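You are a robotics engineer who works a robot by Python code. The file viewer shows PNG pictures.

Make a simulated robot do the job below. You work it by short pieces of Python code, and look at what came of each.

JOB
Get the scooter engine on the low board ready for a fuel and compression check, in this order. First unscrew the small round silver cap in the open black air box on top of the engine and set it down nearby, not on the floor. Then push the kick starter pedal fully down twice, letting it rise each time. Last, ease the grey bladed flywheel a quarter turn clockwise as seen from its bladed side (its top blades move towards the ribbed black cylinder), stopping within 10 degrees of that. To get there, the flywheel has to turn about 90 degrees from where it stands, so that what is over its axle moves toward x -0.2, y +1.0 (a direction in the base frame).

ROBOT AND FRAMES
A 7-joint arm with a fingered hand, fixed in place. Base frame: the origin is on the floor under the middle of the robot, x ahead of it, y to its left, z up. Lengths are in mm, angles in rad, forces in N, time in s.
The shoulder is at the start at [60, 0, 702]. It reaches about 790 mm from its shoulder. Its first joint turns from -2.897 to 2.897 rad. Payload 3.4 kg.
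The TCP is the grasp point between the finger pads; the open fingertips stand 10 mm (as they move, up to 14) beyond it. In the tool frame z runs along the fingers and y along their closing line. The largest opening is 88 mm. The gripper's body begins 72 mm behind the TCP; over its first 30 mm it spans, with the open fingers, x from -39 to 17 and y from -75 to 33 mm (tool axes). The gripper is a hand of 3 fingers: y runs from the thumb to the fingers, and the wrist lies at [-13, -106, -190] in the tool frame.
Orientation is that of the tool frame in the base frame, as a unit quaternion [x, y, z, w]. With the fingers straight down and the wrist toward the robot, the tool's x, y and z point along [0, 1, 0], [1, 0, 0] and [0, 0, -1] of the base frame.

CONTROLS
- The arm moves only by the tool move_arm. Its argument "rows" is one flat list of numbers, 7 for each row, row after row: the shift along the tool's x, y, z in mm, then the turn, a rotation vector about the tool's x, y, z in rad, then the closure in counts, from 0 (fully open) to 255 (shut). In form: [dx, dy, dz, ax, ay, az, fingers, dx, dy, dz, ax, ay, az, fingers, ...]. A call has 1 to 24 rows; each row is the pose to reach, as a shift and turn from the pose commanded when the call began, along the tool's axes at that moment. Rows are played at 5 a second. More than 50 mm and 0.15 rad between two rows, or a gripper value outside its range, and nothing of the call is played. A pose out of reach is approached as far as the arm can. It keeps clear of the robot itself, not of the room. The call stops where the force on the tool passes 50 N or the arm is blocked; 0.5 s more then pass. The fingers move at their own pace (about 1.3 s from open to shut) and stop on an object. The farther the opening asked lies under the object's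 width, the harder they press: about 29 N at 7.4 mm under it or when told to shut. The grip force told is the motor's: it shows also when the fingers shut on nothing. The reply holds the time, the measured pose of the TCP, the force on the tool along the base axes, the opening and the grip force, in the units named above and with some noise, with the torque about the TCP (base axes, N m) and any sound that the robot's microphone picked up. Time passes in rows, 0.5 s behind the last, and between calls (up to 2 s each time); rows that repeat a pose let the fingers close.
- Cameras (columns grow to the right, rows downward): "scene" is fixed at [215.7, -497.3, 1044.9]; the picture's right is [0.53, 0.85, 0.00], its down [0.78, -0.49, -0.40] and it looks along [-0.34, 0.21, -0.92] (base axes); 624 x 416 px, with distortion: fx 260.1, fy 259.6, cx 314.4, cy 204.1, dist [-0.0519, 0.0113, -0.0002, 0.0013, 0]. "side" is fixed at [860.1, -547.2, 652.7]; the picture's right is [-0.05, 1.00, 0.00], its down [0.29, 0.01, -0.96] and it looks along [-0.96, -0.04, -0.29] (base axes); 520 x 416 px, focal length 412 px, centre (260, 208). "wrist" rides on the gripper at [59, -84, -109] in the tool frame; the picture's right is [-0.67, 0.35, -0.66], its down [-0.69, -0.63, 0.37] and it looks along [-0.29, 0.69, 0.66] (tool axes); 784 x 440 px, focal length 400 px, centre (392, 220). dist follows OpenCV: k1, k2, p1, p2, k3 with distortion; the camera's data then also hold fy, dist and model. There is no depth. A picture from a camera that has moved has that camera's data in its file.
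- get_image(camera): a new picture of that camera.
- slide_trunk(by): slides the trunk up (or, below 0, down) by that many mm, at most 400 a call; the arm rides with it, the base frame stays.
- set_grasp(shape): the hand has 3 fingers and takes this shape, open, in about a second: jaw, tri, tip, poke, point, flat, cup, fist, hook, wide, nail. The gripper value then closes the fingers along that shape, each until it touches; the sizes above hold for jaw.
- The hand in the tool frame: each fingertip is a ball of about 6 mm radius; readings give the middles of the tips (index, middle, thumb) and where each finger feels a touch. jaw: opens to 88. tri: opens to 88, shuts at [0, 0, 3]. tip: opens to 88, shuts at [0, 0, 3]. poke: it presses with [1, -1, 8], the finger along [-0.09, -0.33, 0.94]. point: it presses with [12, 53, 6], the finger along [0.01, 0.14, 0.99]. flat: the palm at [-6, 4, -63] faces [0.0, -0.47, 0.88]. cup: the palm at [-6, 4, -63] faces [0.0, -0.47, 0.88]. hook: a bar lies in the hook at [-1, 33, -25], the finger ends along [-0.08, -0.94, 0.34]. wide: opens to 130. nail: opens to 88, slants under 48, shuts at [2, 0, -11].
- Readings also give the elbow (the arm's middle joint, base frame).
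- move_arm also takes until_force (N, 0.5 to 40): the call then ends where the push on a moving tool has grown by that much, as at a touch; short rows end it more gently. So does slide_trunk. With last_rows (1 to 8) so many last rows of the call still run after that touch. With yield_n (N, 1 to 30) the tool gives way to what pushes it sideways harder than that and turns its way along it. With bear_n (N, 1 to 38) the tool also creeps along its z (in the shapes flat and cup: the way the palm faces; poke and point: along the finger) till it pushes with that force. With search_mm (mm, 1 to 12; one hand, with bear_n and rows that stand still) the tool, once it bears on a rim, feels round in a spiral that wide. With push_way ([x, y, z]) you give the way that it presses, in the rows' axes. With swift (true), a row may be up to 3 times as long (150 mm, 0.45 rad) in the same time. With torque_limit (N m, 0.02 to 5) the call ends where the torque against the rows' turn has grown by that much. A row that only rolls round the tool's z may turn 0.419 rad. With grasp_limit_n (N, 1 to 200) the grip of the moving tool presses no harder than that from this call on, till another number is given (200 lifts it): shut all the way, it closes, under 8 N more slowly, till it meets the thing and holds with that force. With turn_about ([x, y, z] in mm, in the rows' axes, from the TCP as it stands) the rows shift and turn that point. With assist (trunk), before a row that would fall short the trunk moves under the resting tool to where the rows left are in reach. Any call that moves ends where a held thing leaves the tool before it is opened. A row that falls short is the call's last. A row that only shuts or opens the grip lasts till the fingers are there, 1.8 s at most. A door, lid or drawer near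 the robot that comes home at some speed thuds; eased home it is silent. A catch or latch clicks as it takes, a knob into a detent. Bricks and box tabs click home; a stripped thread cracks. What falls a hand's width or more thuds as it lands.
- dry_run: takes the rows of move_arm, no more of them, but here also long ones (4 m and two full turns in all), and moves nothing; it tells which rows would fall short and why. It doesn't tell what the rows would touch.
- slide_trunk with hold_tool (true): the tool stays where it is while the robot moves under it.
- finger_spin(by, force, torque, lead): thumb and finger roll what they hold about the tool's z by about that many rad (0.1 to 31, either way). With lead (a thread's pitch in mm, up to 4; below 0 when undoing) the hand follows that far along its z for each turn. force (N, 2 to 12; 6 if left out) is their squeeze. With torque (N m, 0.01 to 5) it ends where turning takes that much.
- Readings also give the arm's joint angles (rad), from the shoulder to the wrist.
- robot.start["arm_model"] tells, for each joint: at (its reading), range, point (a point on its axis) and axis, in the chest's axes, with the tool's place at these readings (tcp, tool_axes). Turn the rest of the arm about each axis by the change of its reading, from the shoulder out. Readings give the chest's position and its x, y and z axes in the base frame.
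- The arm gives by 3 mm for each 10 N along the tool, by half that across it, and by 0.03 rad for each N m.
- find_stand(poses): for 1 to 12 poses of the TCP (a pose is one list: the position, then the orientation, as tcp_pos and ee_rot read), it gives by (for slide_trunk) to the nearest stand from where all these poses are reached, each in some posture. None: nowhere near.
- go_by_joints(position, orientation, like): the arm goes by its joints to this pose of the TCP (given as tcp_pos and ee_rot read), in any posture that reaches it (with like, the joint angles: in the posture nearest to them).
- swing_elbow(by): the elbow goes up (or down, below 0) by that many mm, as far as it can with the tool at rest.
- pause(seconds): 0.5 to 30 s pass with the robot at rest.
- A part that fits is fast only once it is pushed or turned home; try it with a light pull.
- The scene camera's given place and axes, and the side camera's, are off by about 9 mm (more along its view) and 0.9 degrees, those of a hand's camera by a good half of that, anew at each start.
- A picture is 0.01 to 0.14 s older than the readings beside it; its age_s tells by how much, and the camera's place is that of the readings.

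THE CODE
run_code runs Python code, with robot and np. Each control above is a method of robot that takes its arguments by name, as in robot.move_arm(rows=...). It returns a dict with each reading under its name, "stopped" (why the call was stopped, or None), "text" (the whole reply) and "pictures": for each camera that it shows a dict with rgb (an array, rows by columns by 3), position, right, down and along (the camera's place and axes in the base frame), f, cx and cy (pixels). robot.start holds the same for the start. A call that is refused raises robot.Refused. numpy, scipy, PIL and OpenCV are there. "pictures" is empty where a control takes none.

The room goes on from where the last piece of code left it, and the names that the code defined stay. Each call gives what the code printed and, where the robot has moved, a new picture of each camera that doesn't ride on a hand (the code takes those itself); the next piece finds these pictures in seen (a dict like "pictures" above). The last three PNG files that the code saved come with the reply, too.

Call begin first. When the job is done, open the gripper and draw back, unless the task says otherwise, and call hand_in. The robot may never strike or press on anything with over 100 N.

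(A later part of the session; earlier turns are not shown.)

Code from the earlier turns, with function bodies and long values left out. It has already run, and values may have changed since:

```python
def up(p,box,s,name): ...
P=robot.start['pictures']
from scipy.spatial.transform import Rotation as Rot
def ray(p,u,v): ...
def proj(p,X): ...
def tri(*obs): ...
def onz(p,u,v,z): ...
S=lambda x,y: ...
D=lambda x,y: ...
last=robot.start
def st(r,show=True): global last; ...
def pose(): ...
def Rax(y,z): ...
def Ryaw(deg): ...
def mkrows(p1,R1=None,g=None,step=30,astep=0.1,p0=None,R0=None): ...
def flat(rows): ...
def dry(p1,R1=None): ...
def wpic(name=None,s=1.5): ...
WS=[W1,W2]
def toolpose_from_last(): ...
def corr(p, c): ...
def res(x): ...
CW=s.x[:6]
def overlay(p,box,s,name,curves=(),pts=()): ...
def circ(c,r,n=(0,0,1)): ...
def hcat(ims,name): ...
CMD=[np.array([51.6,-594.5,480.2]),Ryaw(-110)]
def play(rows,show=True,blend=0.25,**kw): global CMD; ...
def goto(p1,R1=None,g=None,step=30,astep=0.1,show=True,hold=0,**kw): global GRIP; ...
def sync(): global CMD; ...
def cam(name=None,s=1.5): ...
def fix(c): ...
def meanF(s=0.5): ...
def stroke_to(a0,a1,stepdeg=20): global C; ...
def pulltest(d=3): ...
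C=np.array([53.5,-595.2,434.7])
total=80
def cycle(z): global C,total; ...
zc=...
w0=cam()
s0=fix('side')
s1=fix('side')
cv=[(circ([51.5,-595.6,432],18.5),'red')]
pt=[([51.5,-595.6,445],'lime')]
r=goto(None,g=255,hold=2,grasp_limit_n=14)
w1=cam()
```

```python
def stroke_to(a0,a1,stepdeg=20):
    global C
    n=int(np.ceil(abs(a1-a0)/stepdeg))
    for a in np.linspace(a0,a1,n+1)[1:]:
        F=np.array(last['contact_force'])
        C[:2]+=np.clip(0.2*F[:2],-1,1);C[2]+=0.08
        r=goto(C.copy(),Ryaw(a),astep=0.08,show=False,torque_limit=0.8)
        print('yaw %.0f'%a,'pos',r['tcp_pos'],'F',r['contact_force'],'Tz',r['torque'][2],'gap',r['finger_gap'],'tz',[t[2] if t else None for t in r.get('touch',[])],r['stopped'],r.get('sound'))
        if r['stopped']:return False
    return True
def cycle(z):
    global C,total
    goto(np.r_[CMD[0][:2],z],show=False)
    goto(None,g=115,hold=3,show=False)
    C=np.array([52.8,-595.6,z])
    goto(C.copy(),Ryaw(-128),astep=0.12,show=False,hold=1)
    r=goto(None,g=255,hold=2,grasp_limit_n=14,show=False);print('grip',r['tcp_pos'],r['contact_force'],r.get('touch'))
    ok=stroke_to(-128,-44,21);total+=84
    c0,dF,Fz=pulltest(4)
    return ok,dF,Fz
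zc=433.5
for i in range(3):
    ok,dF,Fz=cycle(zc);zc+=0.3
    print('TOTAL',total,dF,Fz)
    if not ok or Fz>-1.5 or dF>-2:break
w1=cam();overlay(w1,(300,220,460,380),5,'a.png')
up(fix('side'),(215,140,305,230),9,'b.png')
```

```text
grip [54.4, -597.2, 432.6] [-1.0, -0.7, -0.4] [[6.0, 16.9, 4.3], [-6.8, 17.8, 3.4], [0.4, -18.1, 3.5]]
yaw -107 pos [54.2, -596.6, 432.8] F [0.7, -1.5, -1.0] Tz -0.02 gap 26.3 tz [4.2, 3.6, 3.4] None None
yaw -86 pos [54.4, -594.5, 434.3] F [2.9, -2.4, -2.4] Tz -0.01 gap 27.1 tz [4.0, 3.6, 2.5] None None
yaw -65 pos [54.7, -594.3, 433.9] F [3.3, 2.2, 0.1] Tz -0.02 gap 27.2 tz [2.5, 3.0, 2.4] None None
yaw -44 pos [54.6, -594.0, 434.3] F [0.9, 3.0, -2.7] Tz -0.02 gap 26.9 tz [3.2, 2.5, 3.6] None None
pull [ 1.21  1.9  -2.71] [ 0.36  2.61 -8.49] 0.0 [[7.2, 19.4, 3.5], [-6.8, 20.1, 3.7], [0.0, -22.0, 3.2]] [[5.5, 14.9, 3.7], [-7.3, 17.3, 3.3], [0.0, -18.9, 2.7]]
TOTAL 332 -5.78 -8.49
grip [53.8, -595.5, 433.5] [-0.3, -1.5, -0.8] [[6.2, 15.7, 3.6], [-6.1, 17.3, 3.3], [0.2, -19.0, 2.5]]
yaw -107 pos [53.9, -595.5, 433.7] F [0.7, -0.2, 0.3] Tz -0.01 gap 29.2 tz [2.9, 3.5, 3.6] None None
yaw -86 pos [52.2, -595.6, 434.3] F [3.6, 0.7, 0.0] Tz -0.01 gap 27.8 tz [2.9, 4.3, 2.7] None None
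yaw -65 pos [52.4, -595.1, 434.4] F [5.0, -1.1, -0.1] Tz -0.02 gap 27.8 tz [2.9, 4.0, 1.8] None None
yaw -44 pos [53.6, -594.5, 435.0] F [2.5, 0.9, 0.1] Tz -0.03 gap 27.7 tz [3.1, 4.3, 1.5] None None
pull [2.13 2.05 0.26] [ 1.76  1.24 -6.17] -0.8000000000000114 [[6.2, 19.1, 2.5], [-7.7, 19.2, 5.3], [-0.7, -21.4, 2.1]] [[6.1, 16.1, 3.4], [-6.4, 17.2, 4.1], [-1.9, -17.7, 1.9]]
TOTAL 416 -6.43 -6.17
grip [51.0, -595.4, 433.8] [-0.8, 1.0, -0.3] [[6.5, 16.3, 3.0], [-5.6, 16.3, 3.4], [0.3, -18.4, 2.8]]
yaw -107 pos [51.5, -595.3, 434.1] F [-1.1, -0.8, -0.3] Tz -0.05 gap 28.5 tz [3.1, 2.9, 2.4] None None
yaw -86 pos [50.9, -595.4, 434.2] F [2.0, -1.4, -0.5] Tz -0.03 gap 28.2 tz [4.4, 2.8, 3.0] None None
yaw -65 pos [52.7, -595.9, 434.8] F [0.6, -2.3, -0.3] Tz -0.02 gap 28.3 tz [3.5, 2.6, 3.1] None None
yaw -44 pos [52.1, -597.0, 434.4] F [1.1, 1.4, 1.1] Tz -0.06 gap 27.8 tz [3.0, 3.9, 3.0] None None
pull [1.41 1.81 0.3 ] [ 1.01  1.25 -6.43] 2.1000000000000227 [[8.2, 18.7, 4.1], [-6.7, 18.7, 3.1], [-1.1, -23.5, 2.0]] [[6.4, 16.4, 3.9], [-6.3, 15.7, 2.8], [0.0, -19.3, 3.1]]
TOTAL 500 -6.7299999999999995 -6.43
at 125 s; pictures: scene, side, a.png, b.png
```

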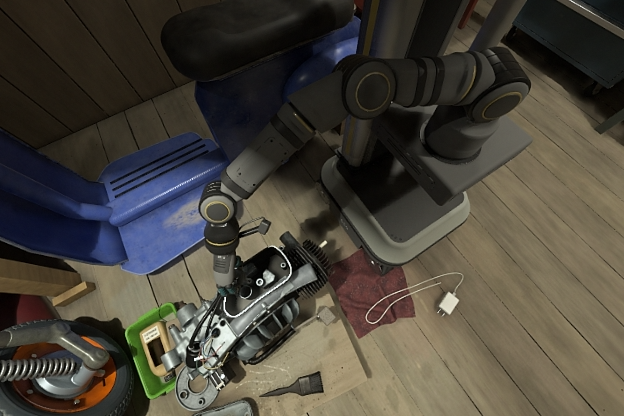

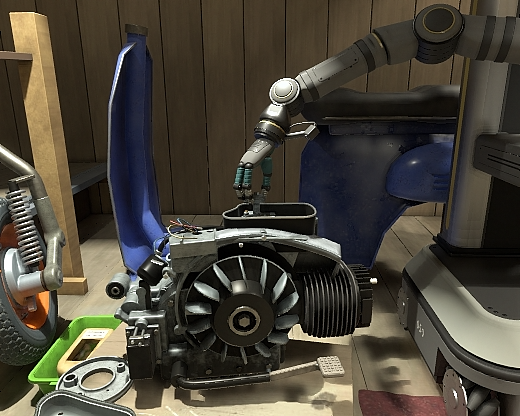

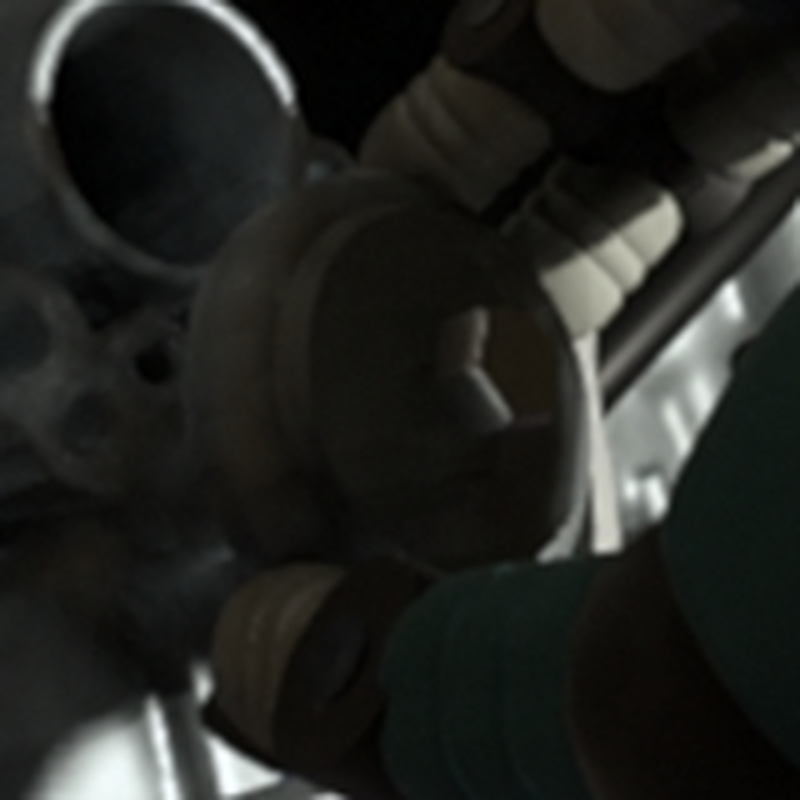

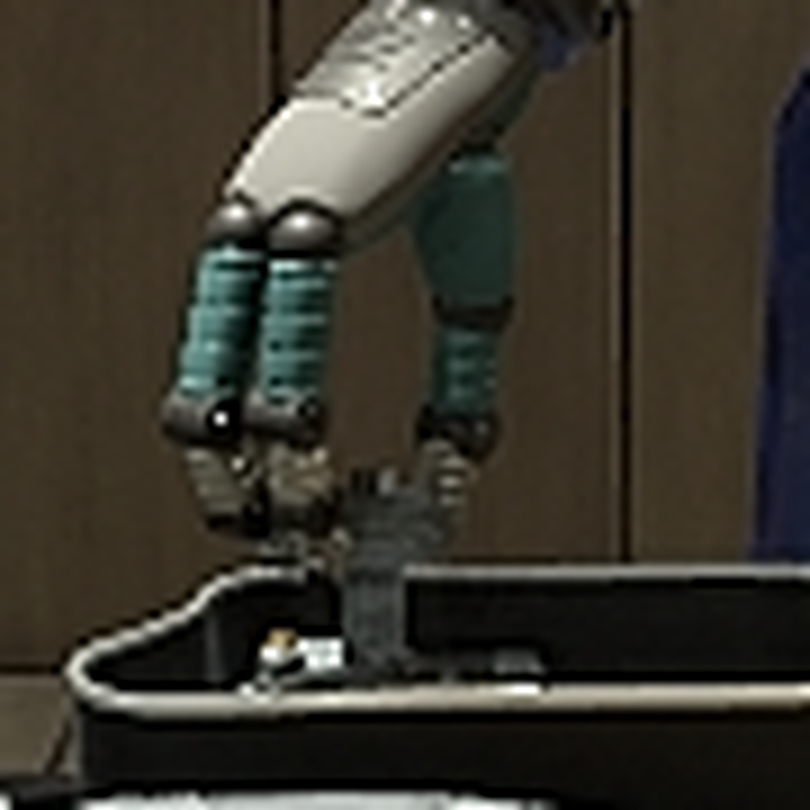

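```python
for i in range(3):
    ok,dF,Fz=cycle(zc);zc+=0.3
    print('TOTAL',total,dF,Fz)
    if not ok or Fz>-1.5 or dF>-2:break
w1=cam();overlay(w1,(300,220,460,380),5,'a.png')
up(fix('side'),(215,140,305,230),9,'b.png')
```

```text
grip [53.3, -596.2, 434.2] [0.4, 0.4, 0.5] [[5.8, 15.8, 4.0], [-6.3, 16.7, 3.0], [-0.7, -19.4, 2.4]]
yaw -107 pos [53.7, -595.9, 434.3] F [-0.1, -0.6, -0.2] Tz -0.03 gap 25.9 tz [3.7, 4.7, 2.5] None None
yaw -86 pos [54.0, -595.5, 434.7] F [0.8, -1.2, 0.5] Tz -0.02 gap 24.7 tz [4.4, 3.6, 3.0] None None
yaw -65 pos [54.1, -595.0, 435.0] F [2.6, -0.1, 0.9] Tz 0.02 gap 24.4 tz [3.5, 4.3, 3.1] None None
yaw -44 pos [54.3, -594.8, 435.3] F [2.9, 0.4, -0.2] Tz 0.01 gap 25.2 tz [4.1, 4.2, 2.6] None None
pull [ 2.2   0.54 -0.23] [ 0.37  0.11 -0.29] 3.3999999999999773 [[8.1, 17.9, 3.3], [-7.4, 19.3, 2.9], [-0.2, -22.5, 3.3]] [[5.8, 15.2, 3.8], [-4.9, 15.3, 2.5], [-0.4, -19.9, 2.8]]
TOTAL 584 -0.05999999999999997 -0.29
at 140 s; pictures: scene, side, a.png, b.png
```

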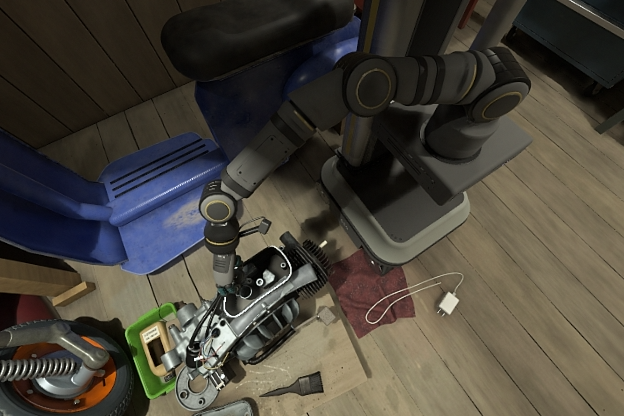

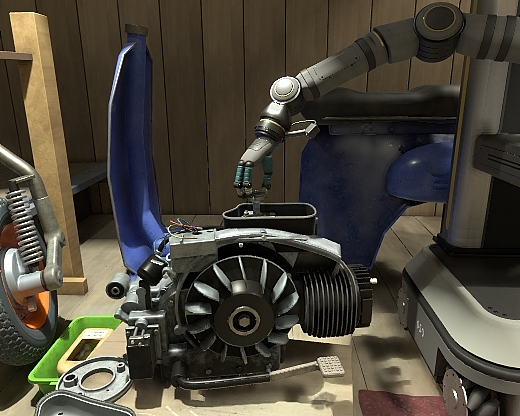

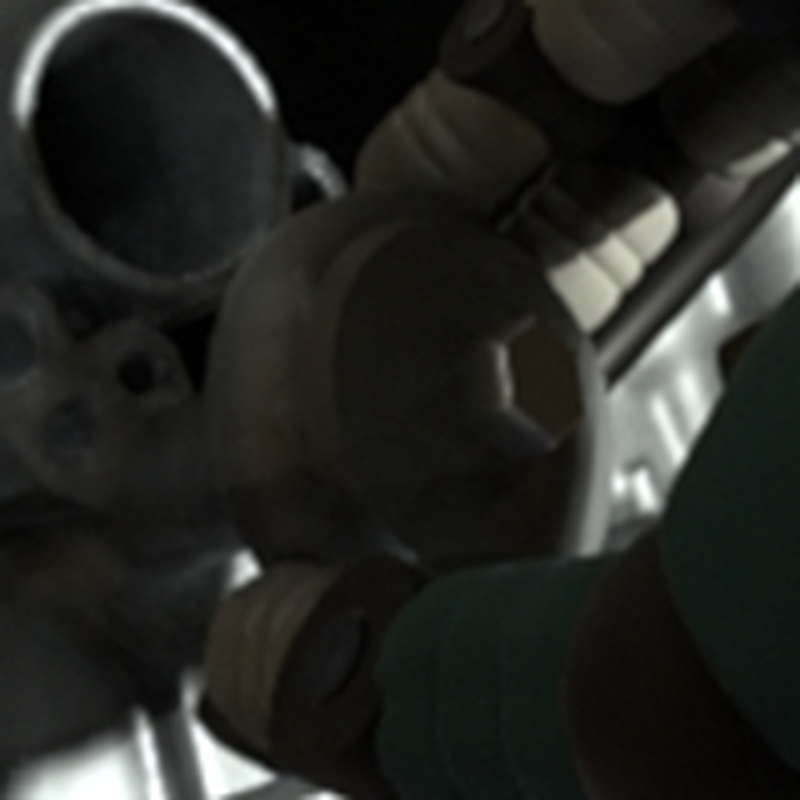

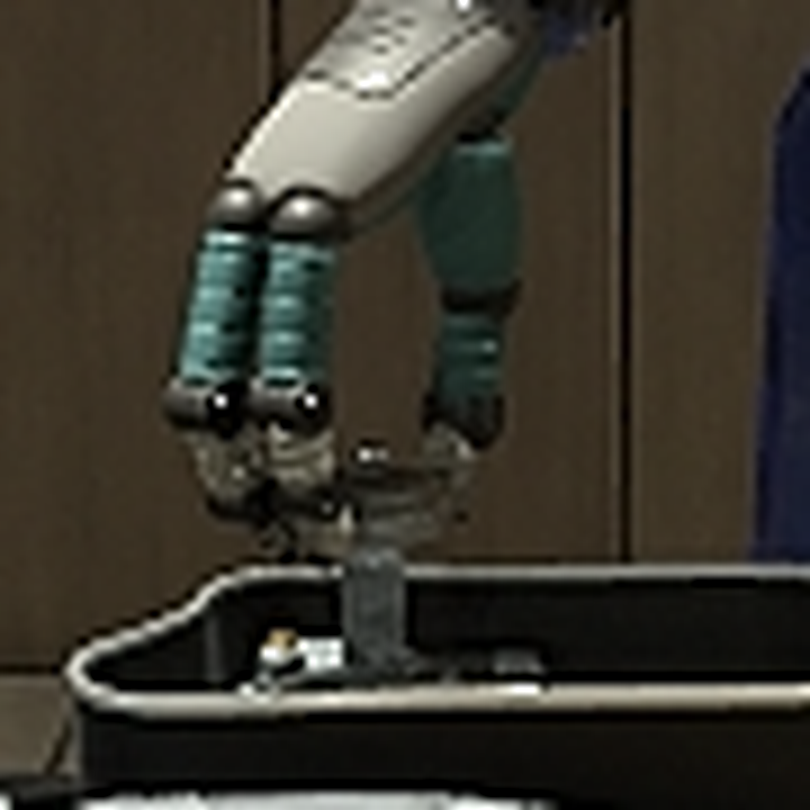

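```python
r=goto(CMD[0]+[0,0,20],step=4,until_force=4);print(r.get('touch'))
if not r['stopped']:
    r=goto(CMD[0]+[0,0,50],step=10);print(r.get('touch'))
w1=cam('a.png')
up(fix('side'),(205,120,315,230),8,'b.png')
print('board pts')
for n,(u,v) in dict(c1=(1085,850),c2=(895,365),brushtip=(550,932),bh1=(848,807),bh2=(866,910)).items():print(n,onz(*S(u,v),100))
```

```text
t 142.1 pos [53.9, -596.6, 459.6] rot [0.922, 0.387, 0.002, -0.002] F [-0.8, 0.4, -0.1] T [0.01, 0.0, 0.01] gap 25.8 14.3 stopped None
[[5.7, 14.3, 4.0], [-5.1, 16.5, 3.4], [1.2, -19.7, 3.0]]
t 143.8 pos [53.6, -595.4, 509.1] rot [0.922, 0.387, 0.002, -0.002] F [-0.2, -0.7, 0.5] T [-0.01, 0.03, -0.01] gap 25.9 14.4 stopped None
[[6.3, 14.3, 3.3], [-5.1, 16.3, 2.1], [1.6, -20.2, 2.6]]
board pts
c1 [ 459.77 -459.49  100.  ]
c2 [ 148.88 -396.83  100.  ]
brushtip [ 321.46 -763.31  100.  ]
bh1 [ 360.66 -571.51  100.  ]
bh2 [ 413.71 -592.34  100.  ]
at 144 s; pictures: scene, side, a.png, b.png
```

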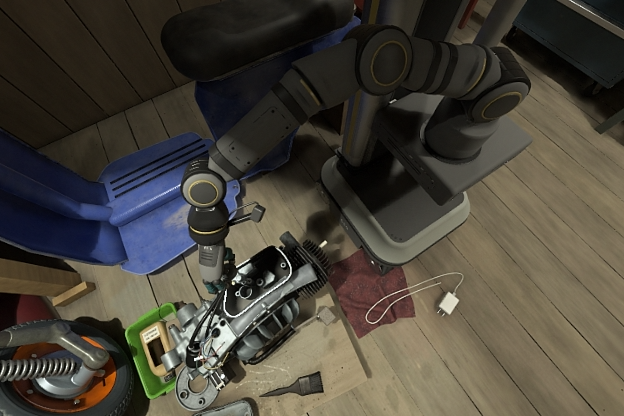

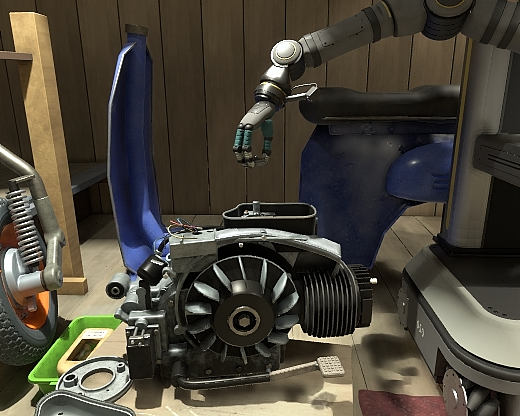

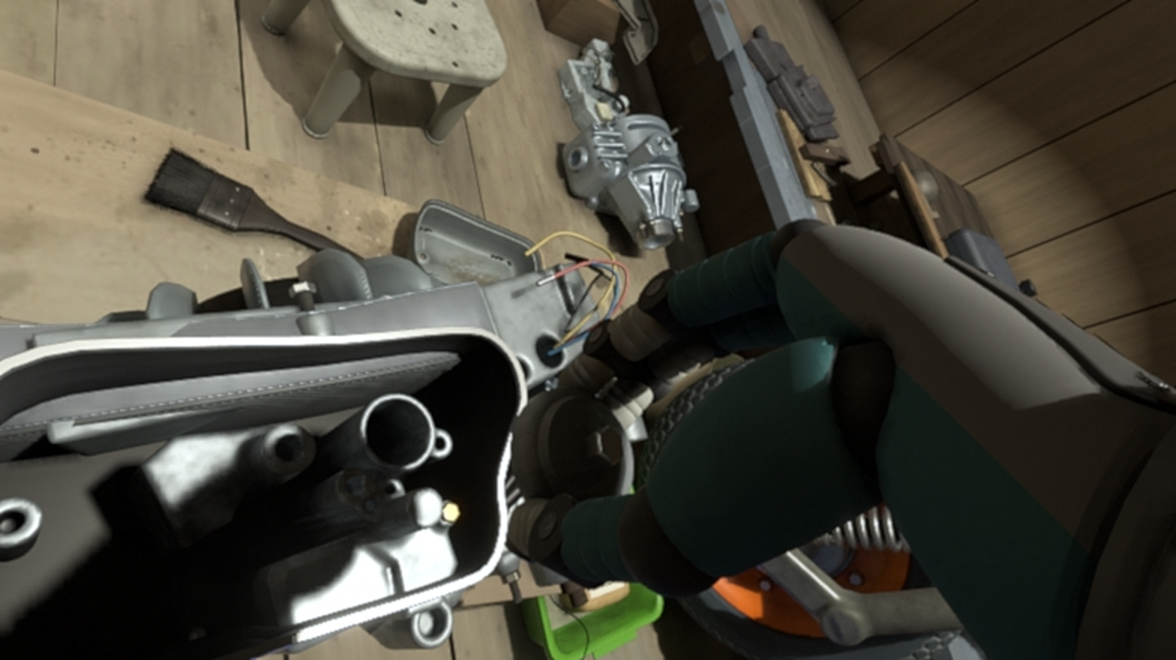

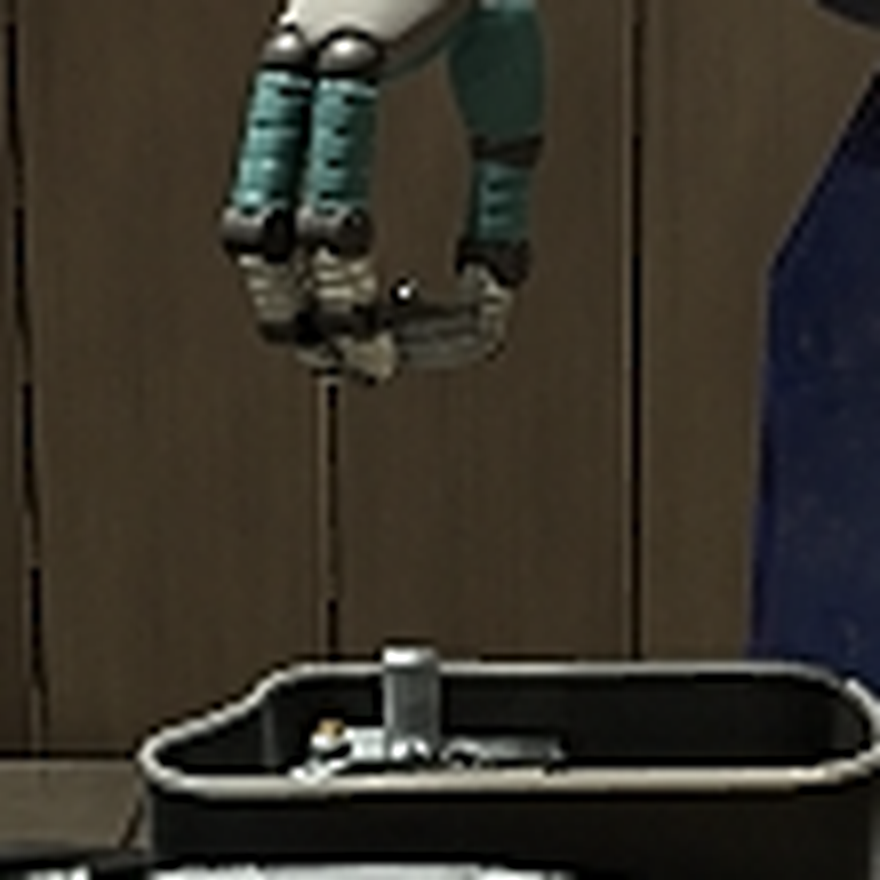

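```python
r=goto([340,-500,510],Ryaw(-60),step=20);print(r.get('touch'))
w=cam('a.png');WB=[w]
q=lambda R:list(R.as_quat())
for ps in ([[375,-505,100]+q(Ryaw(-60))],[[234,-458,100]+q(Ryaw(-70))],[[375,-505,100]+q(Ryaw(-60)),[375,-505,350]+q(Ryaw(-60))]):
    print(robot.find_stand(poses=ps)['text'])
print(r['text'])
```

```text
t 148.2 pos [336.9, -497.5, 509.4] rot [0.965, 0.262, 0.001, 0.003] F [-0.1, -1.1, -0.4] T [0.0, 0.0, -0.02] gap 25.4 13.8 stopped None
[[6.1, 14.2, 4.6], [-5.2, 17.0, 2.6], [-0.2, -20.2, 2.7]]
by: None
by: -100.0
by: None
time_s: 148.2
tcp_pos: [336.9, -497.5, 509.4]
ee_rot: [0.965, 0.262, 0.001, 0.003]
contact_force: [-0.1, -1.1, -0.4]
torque: [0.0, 0.0, -0.02]
finger_gap: 25.4
finger_force: 13.8
shape: tri
fingertips: [[7.2, 17.7, 4.2], [-7.4, 19.3, 2.9], [-0.3, -24.6, 3.5]]
touch: [[6.1, 14.2, 4.6], [-5.2, 17.0, 2.6], [-0.2, -20.2, 2.7]]
joint angles: [1.091, 0.745, -0.002, 1.511, 0.131, 0.236, -0.169]
elbow: [152.2, -181.0, 870.5]
joints allow a turn about the tool's z of: [1.571, -1.222]
trunk travel left (down, up): [-175.0, 415.0]
chest position: [1.0, 0.1, 701.5]
chest axes: [[1.0, 0.0, 0.0005], [0.0, 1.0, 0.0003], [-0.0005, -0.0003, 1.0]]
at 148 s; pictures: scene, side, a.png
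```

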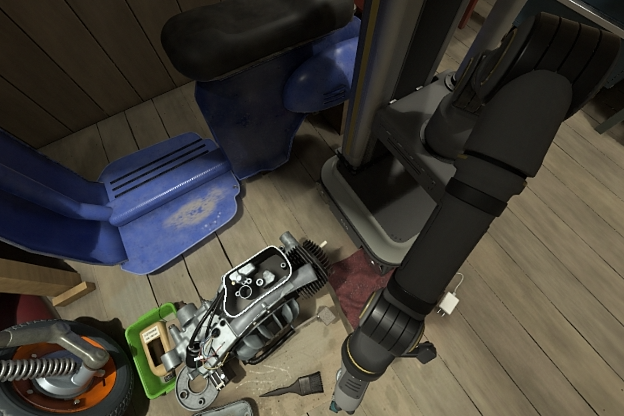

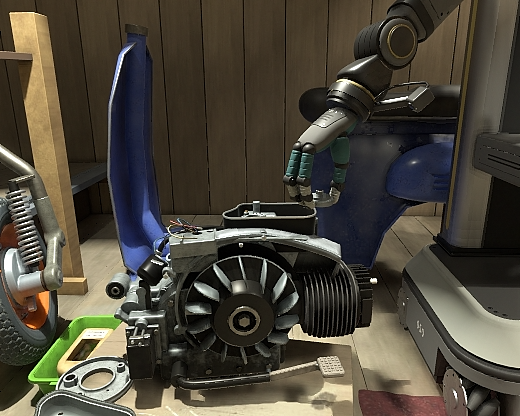

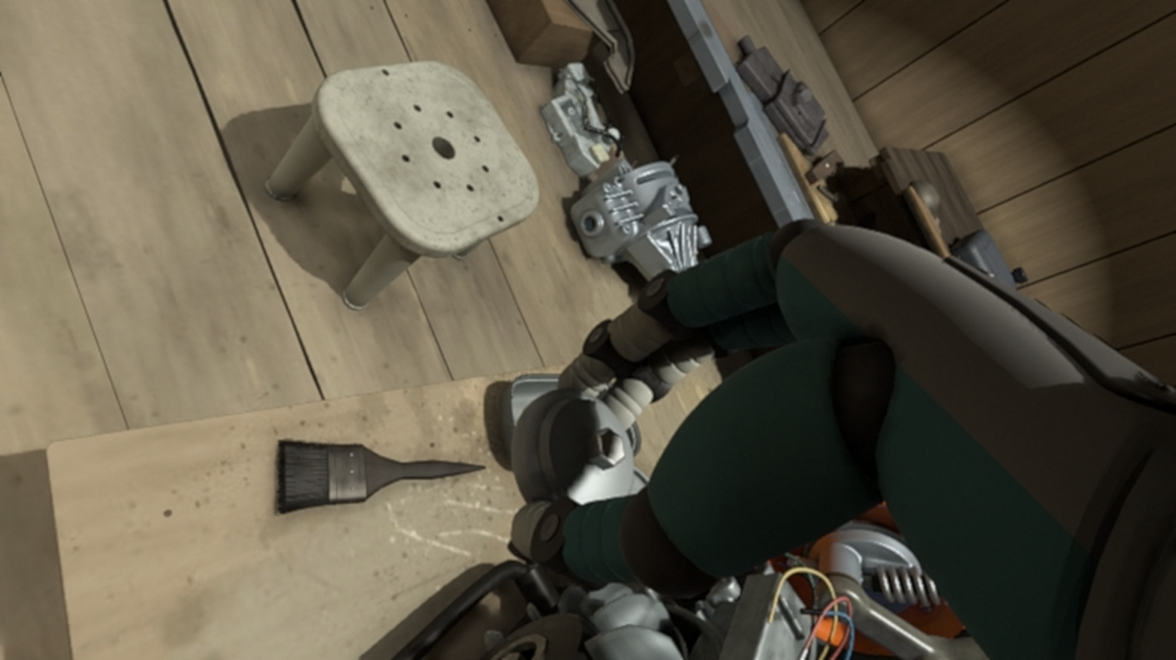

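```python
Wp=lambda w,x,y,s=1.5:(w,x/s-.5,y/s-.5)
print('spot',tri(Wp(w,168,513),S(962,789)))
print('corner',tri(Wp(w,48,445),S(1085,850)))
print('brush tip',tri(Wp(w,485,467),S(550,932),Wp(corr(WS[0],CW),83,254),Wp(corr(WS[2],CW),65,167)))
print('brush head',tri(Wp(w,277,514),S(848,807)))
for p in ([340,-490,105],[330,-480,105],[320,-500,105],[310,-530,105],[360,-485,105],[375,-505,115]):
    print(p,[robot.find_stand(poses=[p+q(Ryaw(a))])['text'] for a in (-60,)])
```

```text
spot (array([ 396.9 , -504.79,   58.14]), [1.6, 1.6])
corner (array([ 480.79, -455.83,   14.58]), [1.0, 1.0])
brush tip (array([ 325.11, -759.33,   92.73]), [2.7, 6.5, 4.9, 3.7])
brush head (array([ 364.62, -573.57,   64.42]), [1.6, 1.6])
[340, -490, 105] ['by: None']
[330, -480, 105] ['by: -100.0']
[320, -500, 105] ['by: None']
[310, -530, 105] ['by: None']
[360, -485, 105] ['by: None']
[375, -505, 115] ['by: None']
at 148 s; pictures: scene, side
```

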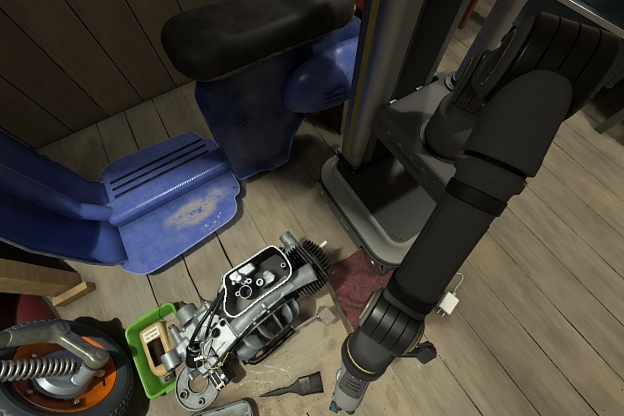

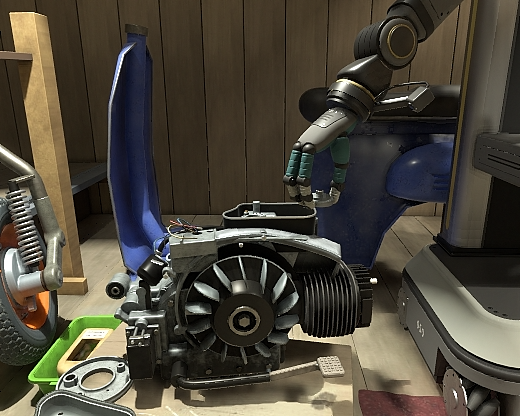

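```python
r=st(robot.slide_trunk(by=-100));sync()
r=goto([340,-430,400],Ryaw(-95),step=20,astep=0.08);print(r.get('touch'),r['joint angles'])
WB.append(cam('a.png'))
r=goto([345,-440,290],Ryaw(-95),step=20,astep=0.08);print(r.get('touch'),r['joint angles'])
WB.append(cam('b.png'))
```

```text
t 149.9 pos [337.3, -497.7, 410.0] rot [0.965, 0.262, 0.0, 0.003] F [-0.1, -0.7, 0.2] T [0.02, -0.03, 0.0] gap 25.4 14.2 stopped None
t 151.9 pos [340.3, -430.1, 402.1] rot [0.999, -0.043, 0.001, -0.002] F [0.2, -0.1, 0.1] T [0.0, -0.03, -0.01] gap 25.4 13.5 stopped None
[[5.9, 15.7, 3.7], [-5.7, 15.9, 3.2], [0.3, -20.0, 2.5]] [0.218, 0.848, -0.834, 1.719, 0.243, 0.354, 0.73]
t 153.5 pos [347.3, -439.7, 289.3] rot [0.999, -0.047, -0.002, -0.002] F [0.2, -0.3, 0.4] T [-0.02, 0.01, -0.02] gap 25.9 14.4 stopped None
[[4.9, 15.0, 3.6], [-5.7, 16.3, 3.0], [-1.2, -20.3, 3.3]] [0.333, 1.162, -0.705, 1.559, 0.326, 0.215, 0.803]
at 154 s; pictures: scene, side, a.png, b.png
```

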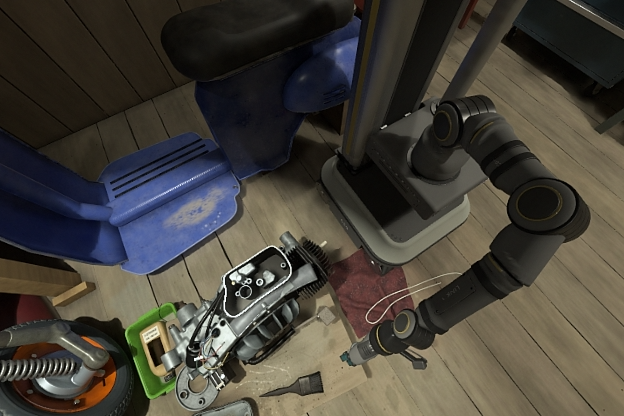

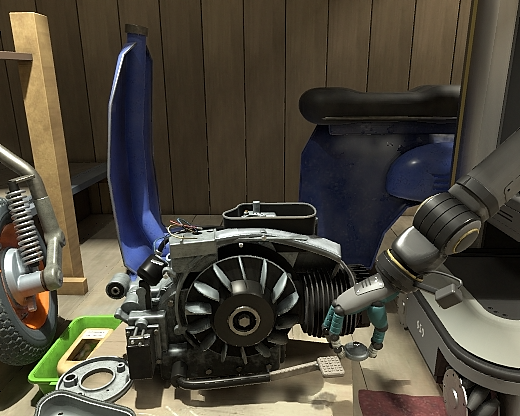

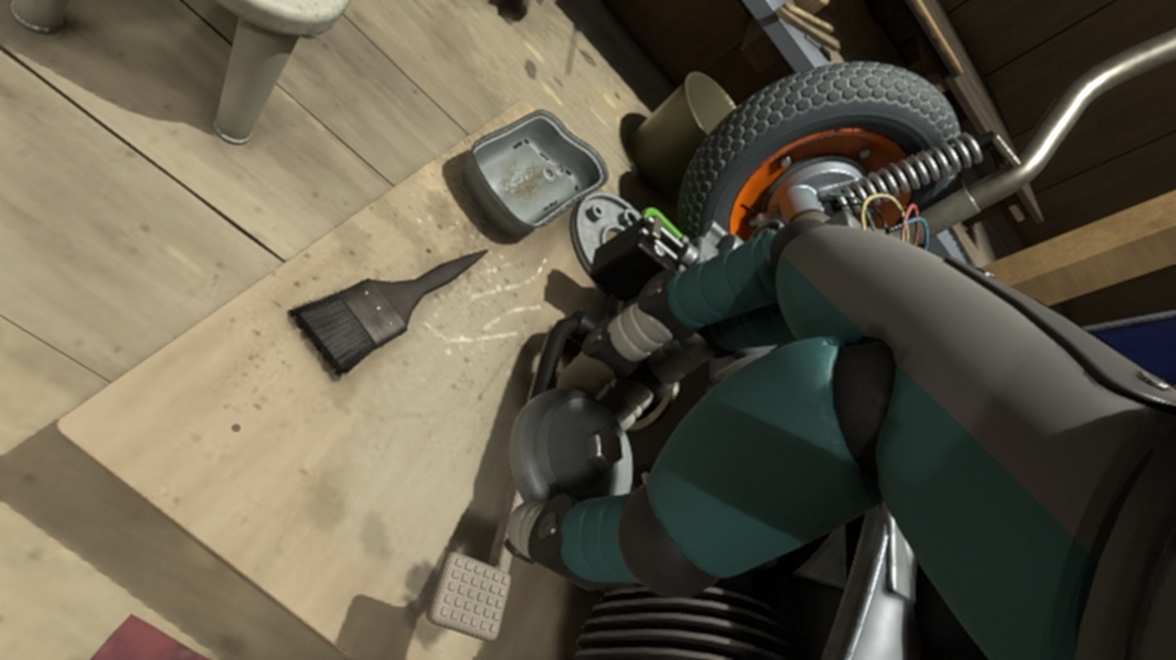

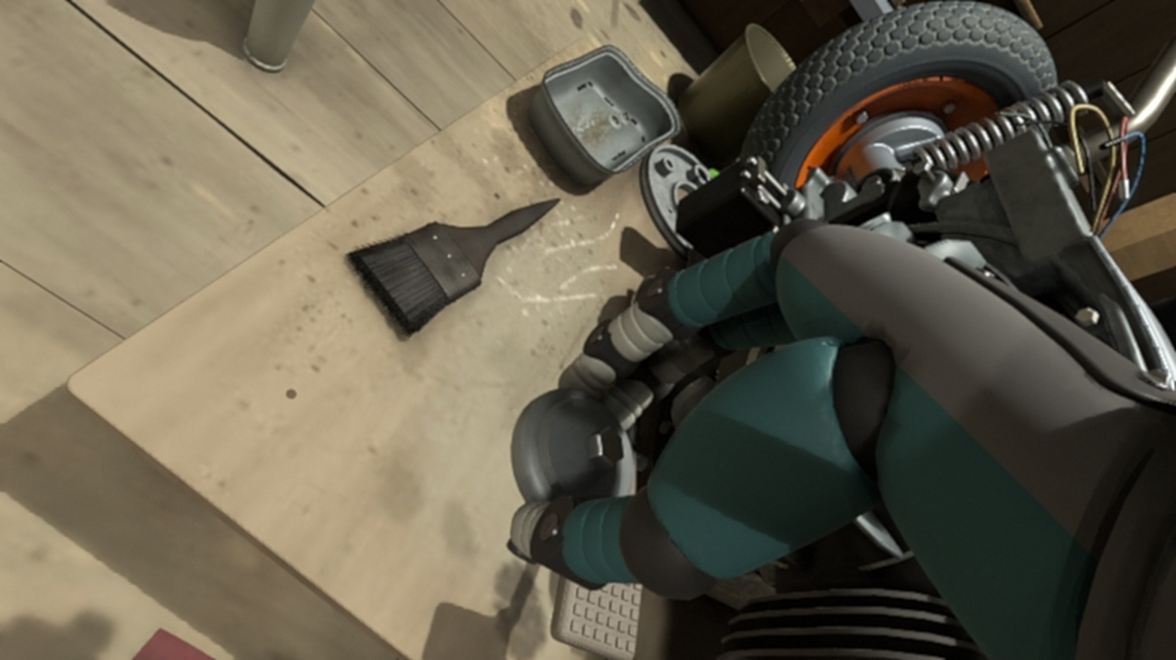

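```python
print('spot',tri(Wp(WB[0],168,513),Wp(WB[1],236,428),Wp(WB[2],291,394)))
print('corner',tri(Wp(WB[0],48,445),Wp(WB[1],57,425),Wp(WB[2],67,382)))
print('brush tip',tri(Wp(WB[0],485,467),Wp(WB[1],487,251),Wp(WB[2],560,200)))
print('brush head',tri(Wp(WB[0],277,514),Wp(WB[1],337,378),Wp(WB[2],408,337)))
print('pedal',tri(Wp(WB[1],472,595),D(922,780),S(884,528)))
print('pedal corner',tri(Wp(WB[1],432,620),Wp(WB[2],556,638)))
for uv in ((57,425),(350,660),(200,540)):print(onz(*Wp(WB[1],*uv),90))
# kinematic model
AM=robot.start['arm_model']
def fk(qj,chest):
    pts=[np.array(p,float) for p in AM['point']];ax=[np.array(a,float) for a in AM['axis']]
    tcp=np.array(AM['tcp'],float);T=np.array(AM['tool_axes'],float).T
    for i in range(7):
        R=Rot.from_rotvec(ax[i]/np.linalg.norm(ax[i])*(qj[i]-AM['at'][i]));o=pts[i]
        for j in range(i+1,7):pts[j]=o+R.apply(pts[j]-o);ax[j]=R.apply(ax[j])
        tcp=o+R.apply(tcp-o);T=R.as_matrix()@T
    return np.array(pts)+chest,tcp+chest,T
pts,t,T=fk(last['joint angles'],np.array(last['chest position']));print(pts,t,last['tcp_pos'])
print(np.linalg.norm(pts[3]-pts[1]),np.linalg.norm(pts[5]-pts[3]))
dry([350,-500,100],Ryaw(-65))
```

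```text
spot (array([ 393.02, -499.42,   81.22]), [0.4, 0.7, 0.7])
corner (array([ 465.41, -448.86,   81.46]), [0.5, 0.7, 0.6])
brush tip (array([ 325.25, -761.59,   93.31]), [1.0, 0.6, 1.0])
brush head (array([ 362.39, -564.48,   90.64]), [0.2, 0.8, 0.6])
pedal (array([ 233.87, -458.76,  174.76]), [1.7, 7.5, 6.1])
pedal corner (array([ 244.78, -439.26,  164.38]), [1.0, 1.0])
[ 464.22 -447.63   90.  ]
[ 250.54 -415.66   90.  ]
[ 367.75 -433.07   90.  ]
[[  61.      0.6   448.9 ]
 [  61.27    0.61  602.5 ]
 [ 128.99  -22.77  633.44]
 [ 289.7  -101.78  681.77]
 [ 327.62 -182.87  626.64]
 [ 345.28 -333.85  480.01]
 [ 341.06 -375.59  423.98]] [ 347.11 -439.72  289.79] [347.3, -439.7, 289.3]
262.5758944421318 312.49147736043665
every row is in reach
fingertips at the last pose, as now bent (base frame): [[362.0, -514.0, 97.0], [350.0, -521.0, 98.0], [338.0, -479.0, 98.0]]
at 154 s; pictures: scene, side
```

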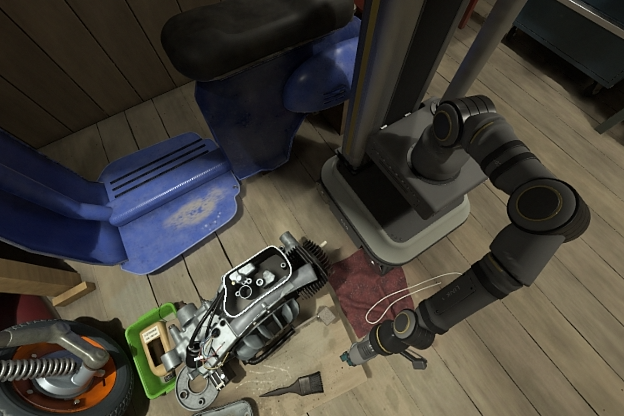

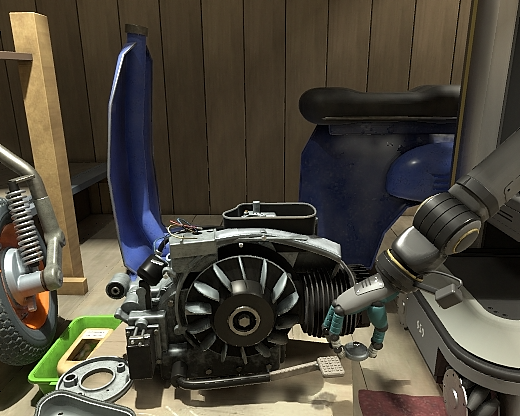

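```python
r=goto([350,-498,289],Ryaw(-65),step=20,astep=0.08)
r=st(robot.slide_trunk(by=-60));sync()
dry([350,-498,80],Ryaw(-65))
r=goto([350,-498,125],Ryaw(-65),step=15,astep=0.08);print(r.get('touch'),r['joint angles'])
WB.append(cam('a.png'))
```

```text
t 155.4 pos [351.0, -498.5, 288.6] rot [0.976, 0.218, -0.002, -0.001] F [-0.7, 1.0, -0.3] T [0.05, -0.01, 0.03] gap 25.9 14.2 stopped None
t 156.6 pos [350.0, -498.1, 229.0] rot [0.976, 0.217, -0.002, -0.002] F [-0.4, -0.6, 0.2] T [-0.02, -0.04, 0.0] gap 25.6 14.6 stopped None
every row is in reach
fingertips at the last pose, as now bent (base frame): [[365.0, -512.0, 77.0], [352.0, -519.0, 78.0], [341.0, -478.0, 78.0]]
t 158.6 pos [351.3, -498.9, 125.9] rot [0.976, 0.217, 0.002, 0.0] F [0.3, -0.9, -0.9] T [-0.01, -0.01, 0.01] gap 25.6 14.7 stopped None
[[6.4, 15.0, 4.0], [-6.8, 16.9, 3.7], [-0.3, -20.0, 2.9]] [0.991, 1.419, -0.096, 1.11, -0.021, -0.03, 0.182]
at 159 s; pictures: scene, side, a.png
```

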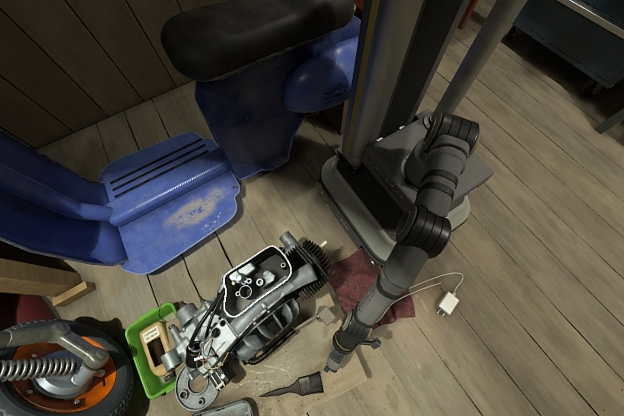

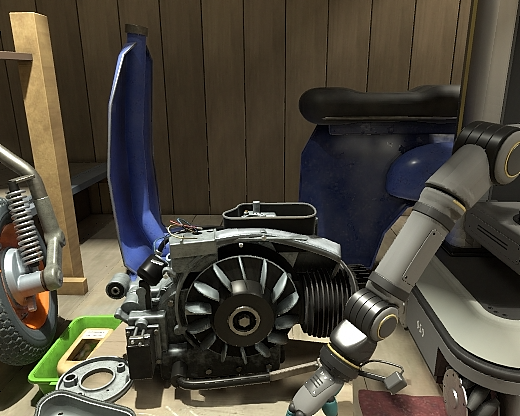

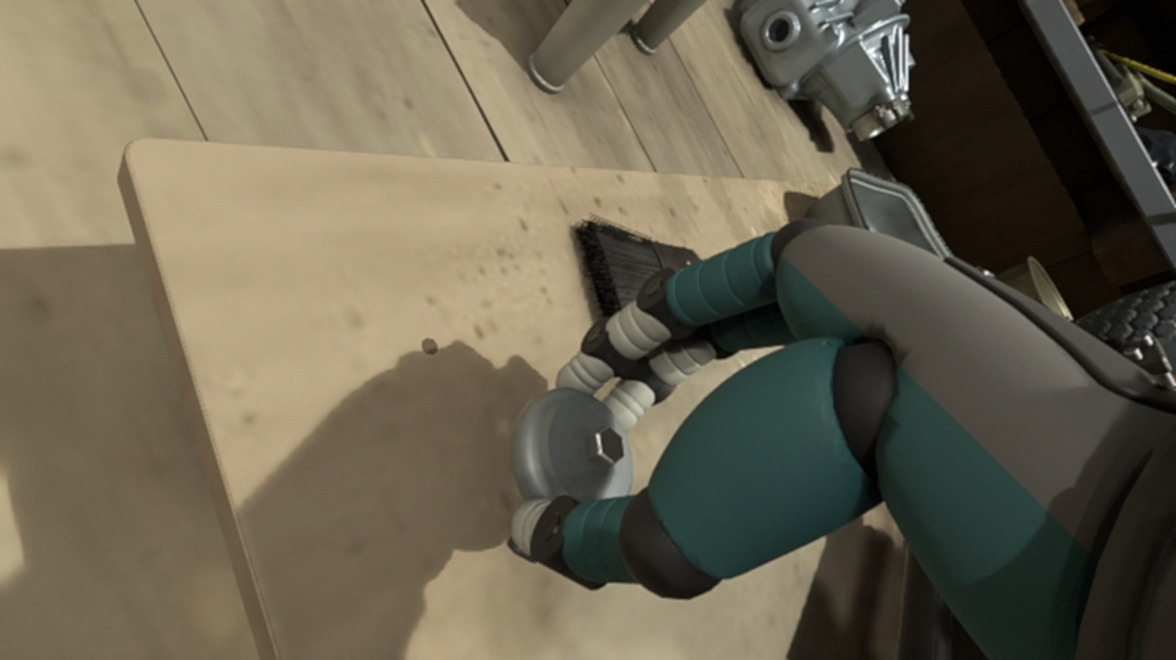

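```python
r=goto([350,-498,100],step=8,until_force=3)
if not r['stopped']:r=goto([350,-498,78],step=2,until_force=2.5)
print(r['text']);print(meanF())
WB.append(cam('a.png'))
```

```text
t 160.1 pos [350.0, -499.0, 100.0] rot [0.976, 0.217, 0.002, 0.0] F [-0.1, -0.5, -0.2] T [0.01, 0.0, 0.02] gap 25.6 13.9 stopped None
t 161.0 pos [350.2, -499.2, 99.9] rot [0.976, 0.217, 0.002, 0.0] F [0.0, -0.4, 1.2] T [0.0, 0.03, 0.03] gap 26.1 13.9 stopped stopped in row 2: the force on the tool changed by as much as was asked; the commanded pose now lies on the row's line, as far along as the tool got
time_s: 161.0
tcp_pos: [350.2, -499.2, 99.9]
ee_rot: [0.976, 0.217, 0.002, 0.0]
contact_force: [0.0, -0.4, 1.2]
torque: [0.0, 0.03, 0.03]
finger_gap: 26.1
finger_force: 13.9
shape: tri
fingertips: [[8.1, 16.4, 3.3], [-7.4, 19.3, 2.9], [0.3, -23.5, 2.8]]
touch: [[6.2, 15.1, 4.1], [-5.6, 14.7, 2.8], [-0.1, -20.1, 2.1]]
joint angles: [0.993, 1.524, -0.099, 1.0, -0.016, -0.023, 0.185]
elbow: [201.1, -220.0, 519.3]
joints allow a turn about the tool's z of: [0.873, -0.698]
trunk travel left (down, up): [-17.0, 573.0]
chest position: [-1.2, -0.9, 542.5]
chest axes: [[1.0, 0.0, 0.0004], [0.0, 1.0, 0.0003], [-0.0004, -0.0003, 1.0]]
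stopped in row 2: the force on the tool changed by as much as was asked; the commanded pose now lies on the row's line, as far along as the tool got
[0.1  0.31 1.76]
at 162 s; pictures: scene, side, a.png
```

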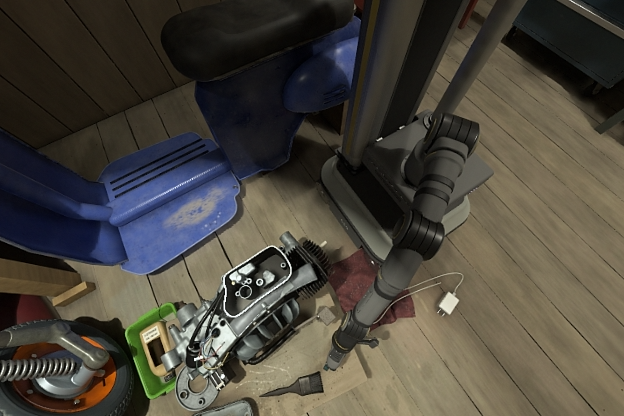

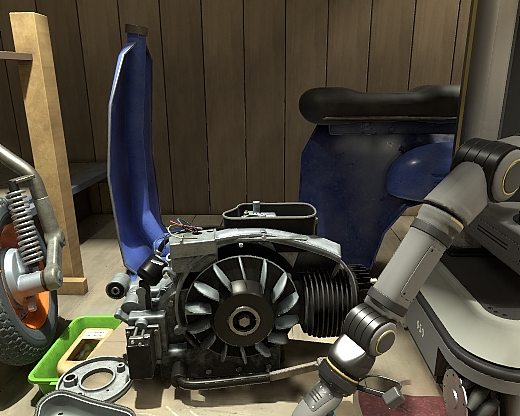

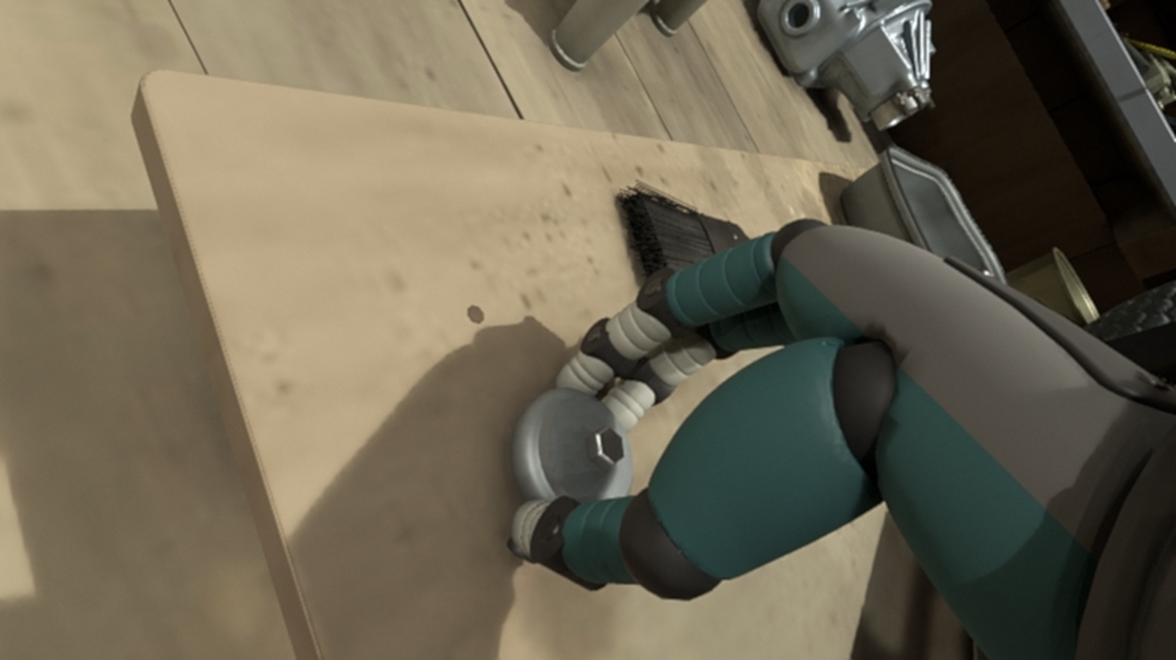

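```python
print('spot',tri(Wp(WB[0],168,513),Wp(WB[1],236,428),Wp(WB[2],291,394),Wp(WB[3],429,346),Wp(WB[4],476,314)))
print('spot',tri(Wp(WB[2],291,394),Wp(WB[3],429,346),Wp(WB[4],476,314)))
print('spot',tri(Wp(WB[3],429,346),Wp(WB[4],476,314)))
r=goto(CMD[0]+[0,0,-2],step=1,until_force=5);print(meanF(),last['tcp_pos'],last.get('touch'),last['fingertips'])
```

```text
spot (array([ 392.81, -496.92,   90.21]), [0.7, 0.4, 2.0, 0.3, 1.1])
spot (array([ 392.43, -494.26,   93.89]), [1.6, 0.6, 1.0])
spot (array([ 391.28, -492.45,   97.07]), [0.2, 0.2])
t 162.2 pos [350.5, -499.3, 99.9] rot [0.976, 0.217, 0.002, 0.001] F [0.3, 3.0, 3.3] T [-0.01, -0.08, 0.02] gap 25.8 13.9 stopped None
[-0.01  1.02  3.71] [350.4, -499.2, 99.9] [[5.4, 15.8, 5.6], [-5.6, 16.2, 3.8], [-0.4, -19.7, 3.4]] [[6.8, 18.7, 3.1], [-7.4, 19.3, 2.9], [0.3, -23.5, 2.8]]
at 163 s; pictures: scene, side
```

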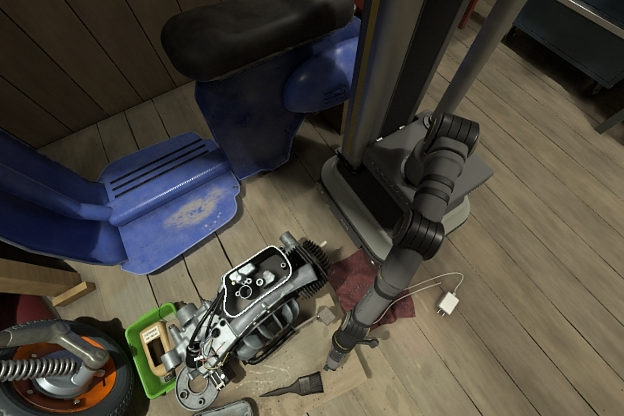

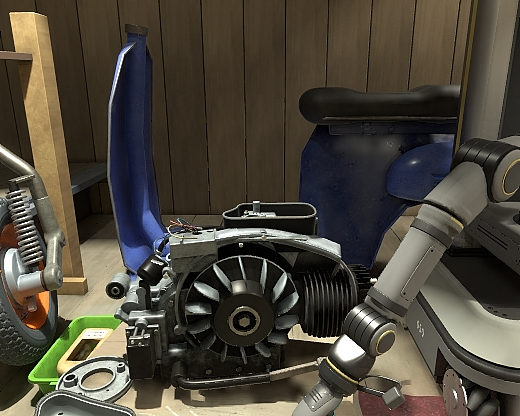

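```python
goto(CMD[0]+[0,0,2],show=False)
rows=[[0,0,0,0,0,0,g] for g in (175,165,155,145,135,120,110,110)]
GRIP=110;r=play(rows);print(r.get('sound'))
cam('a.png')
r=goto(CMD[0]+[0,0,70],step=10)
WB.append(cam('b.png'))
```

```text
t 165.5 pos [350.3, -499.3, 99.7] rot [0.976, 0.218, 0.002, 0.001] F [-0.8, 0.0, 0.2] T [-0.01, 0.0, 0.02] gap 50.6 0.1 stopped None
None
t 167.6 pos [349.6, -497.5, 169.3] rot [0.976, 0.218, 0.002, 0.001] F [0.2, -0.5, 0.1] T [0.04, 0.0, 0.04] gap 51.4 0.0 stopped None
at 168 s; pictures: scene, side, a.png, b.png
```

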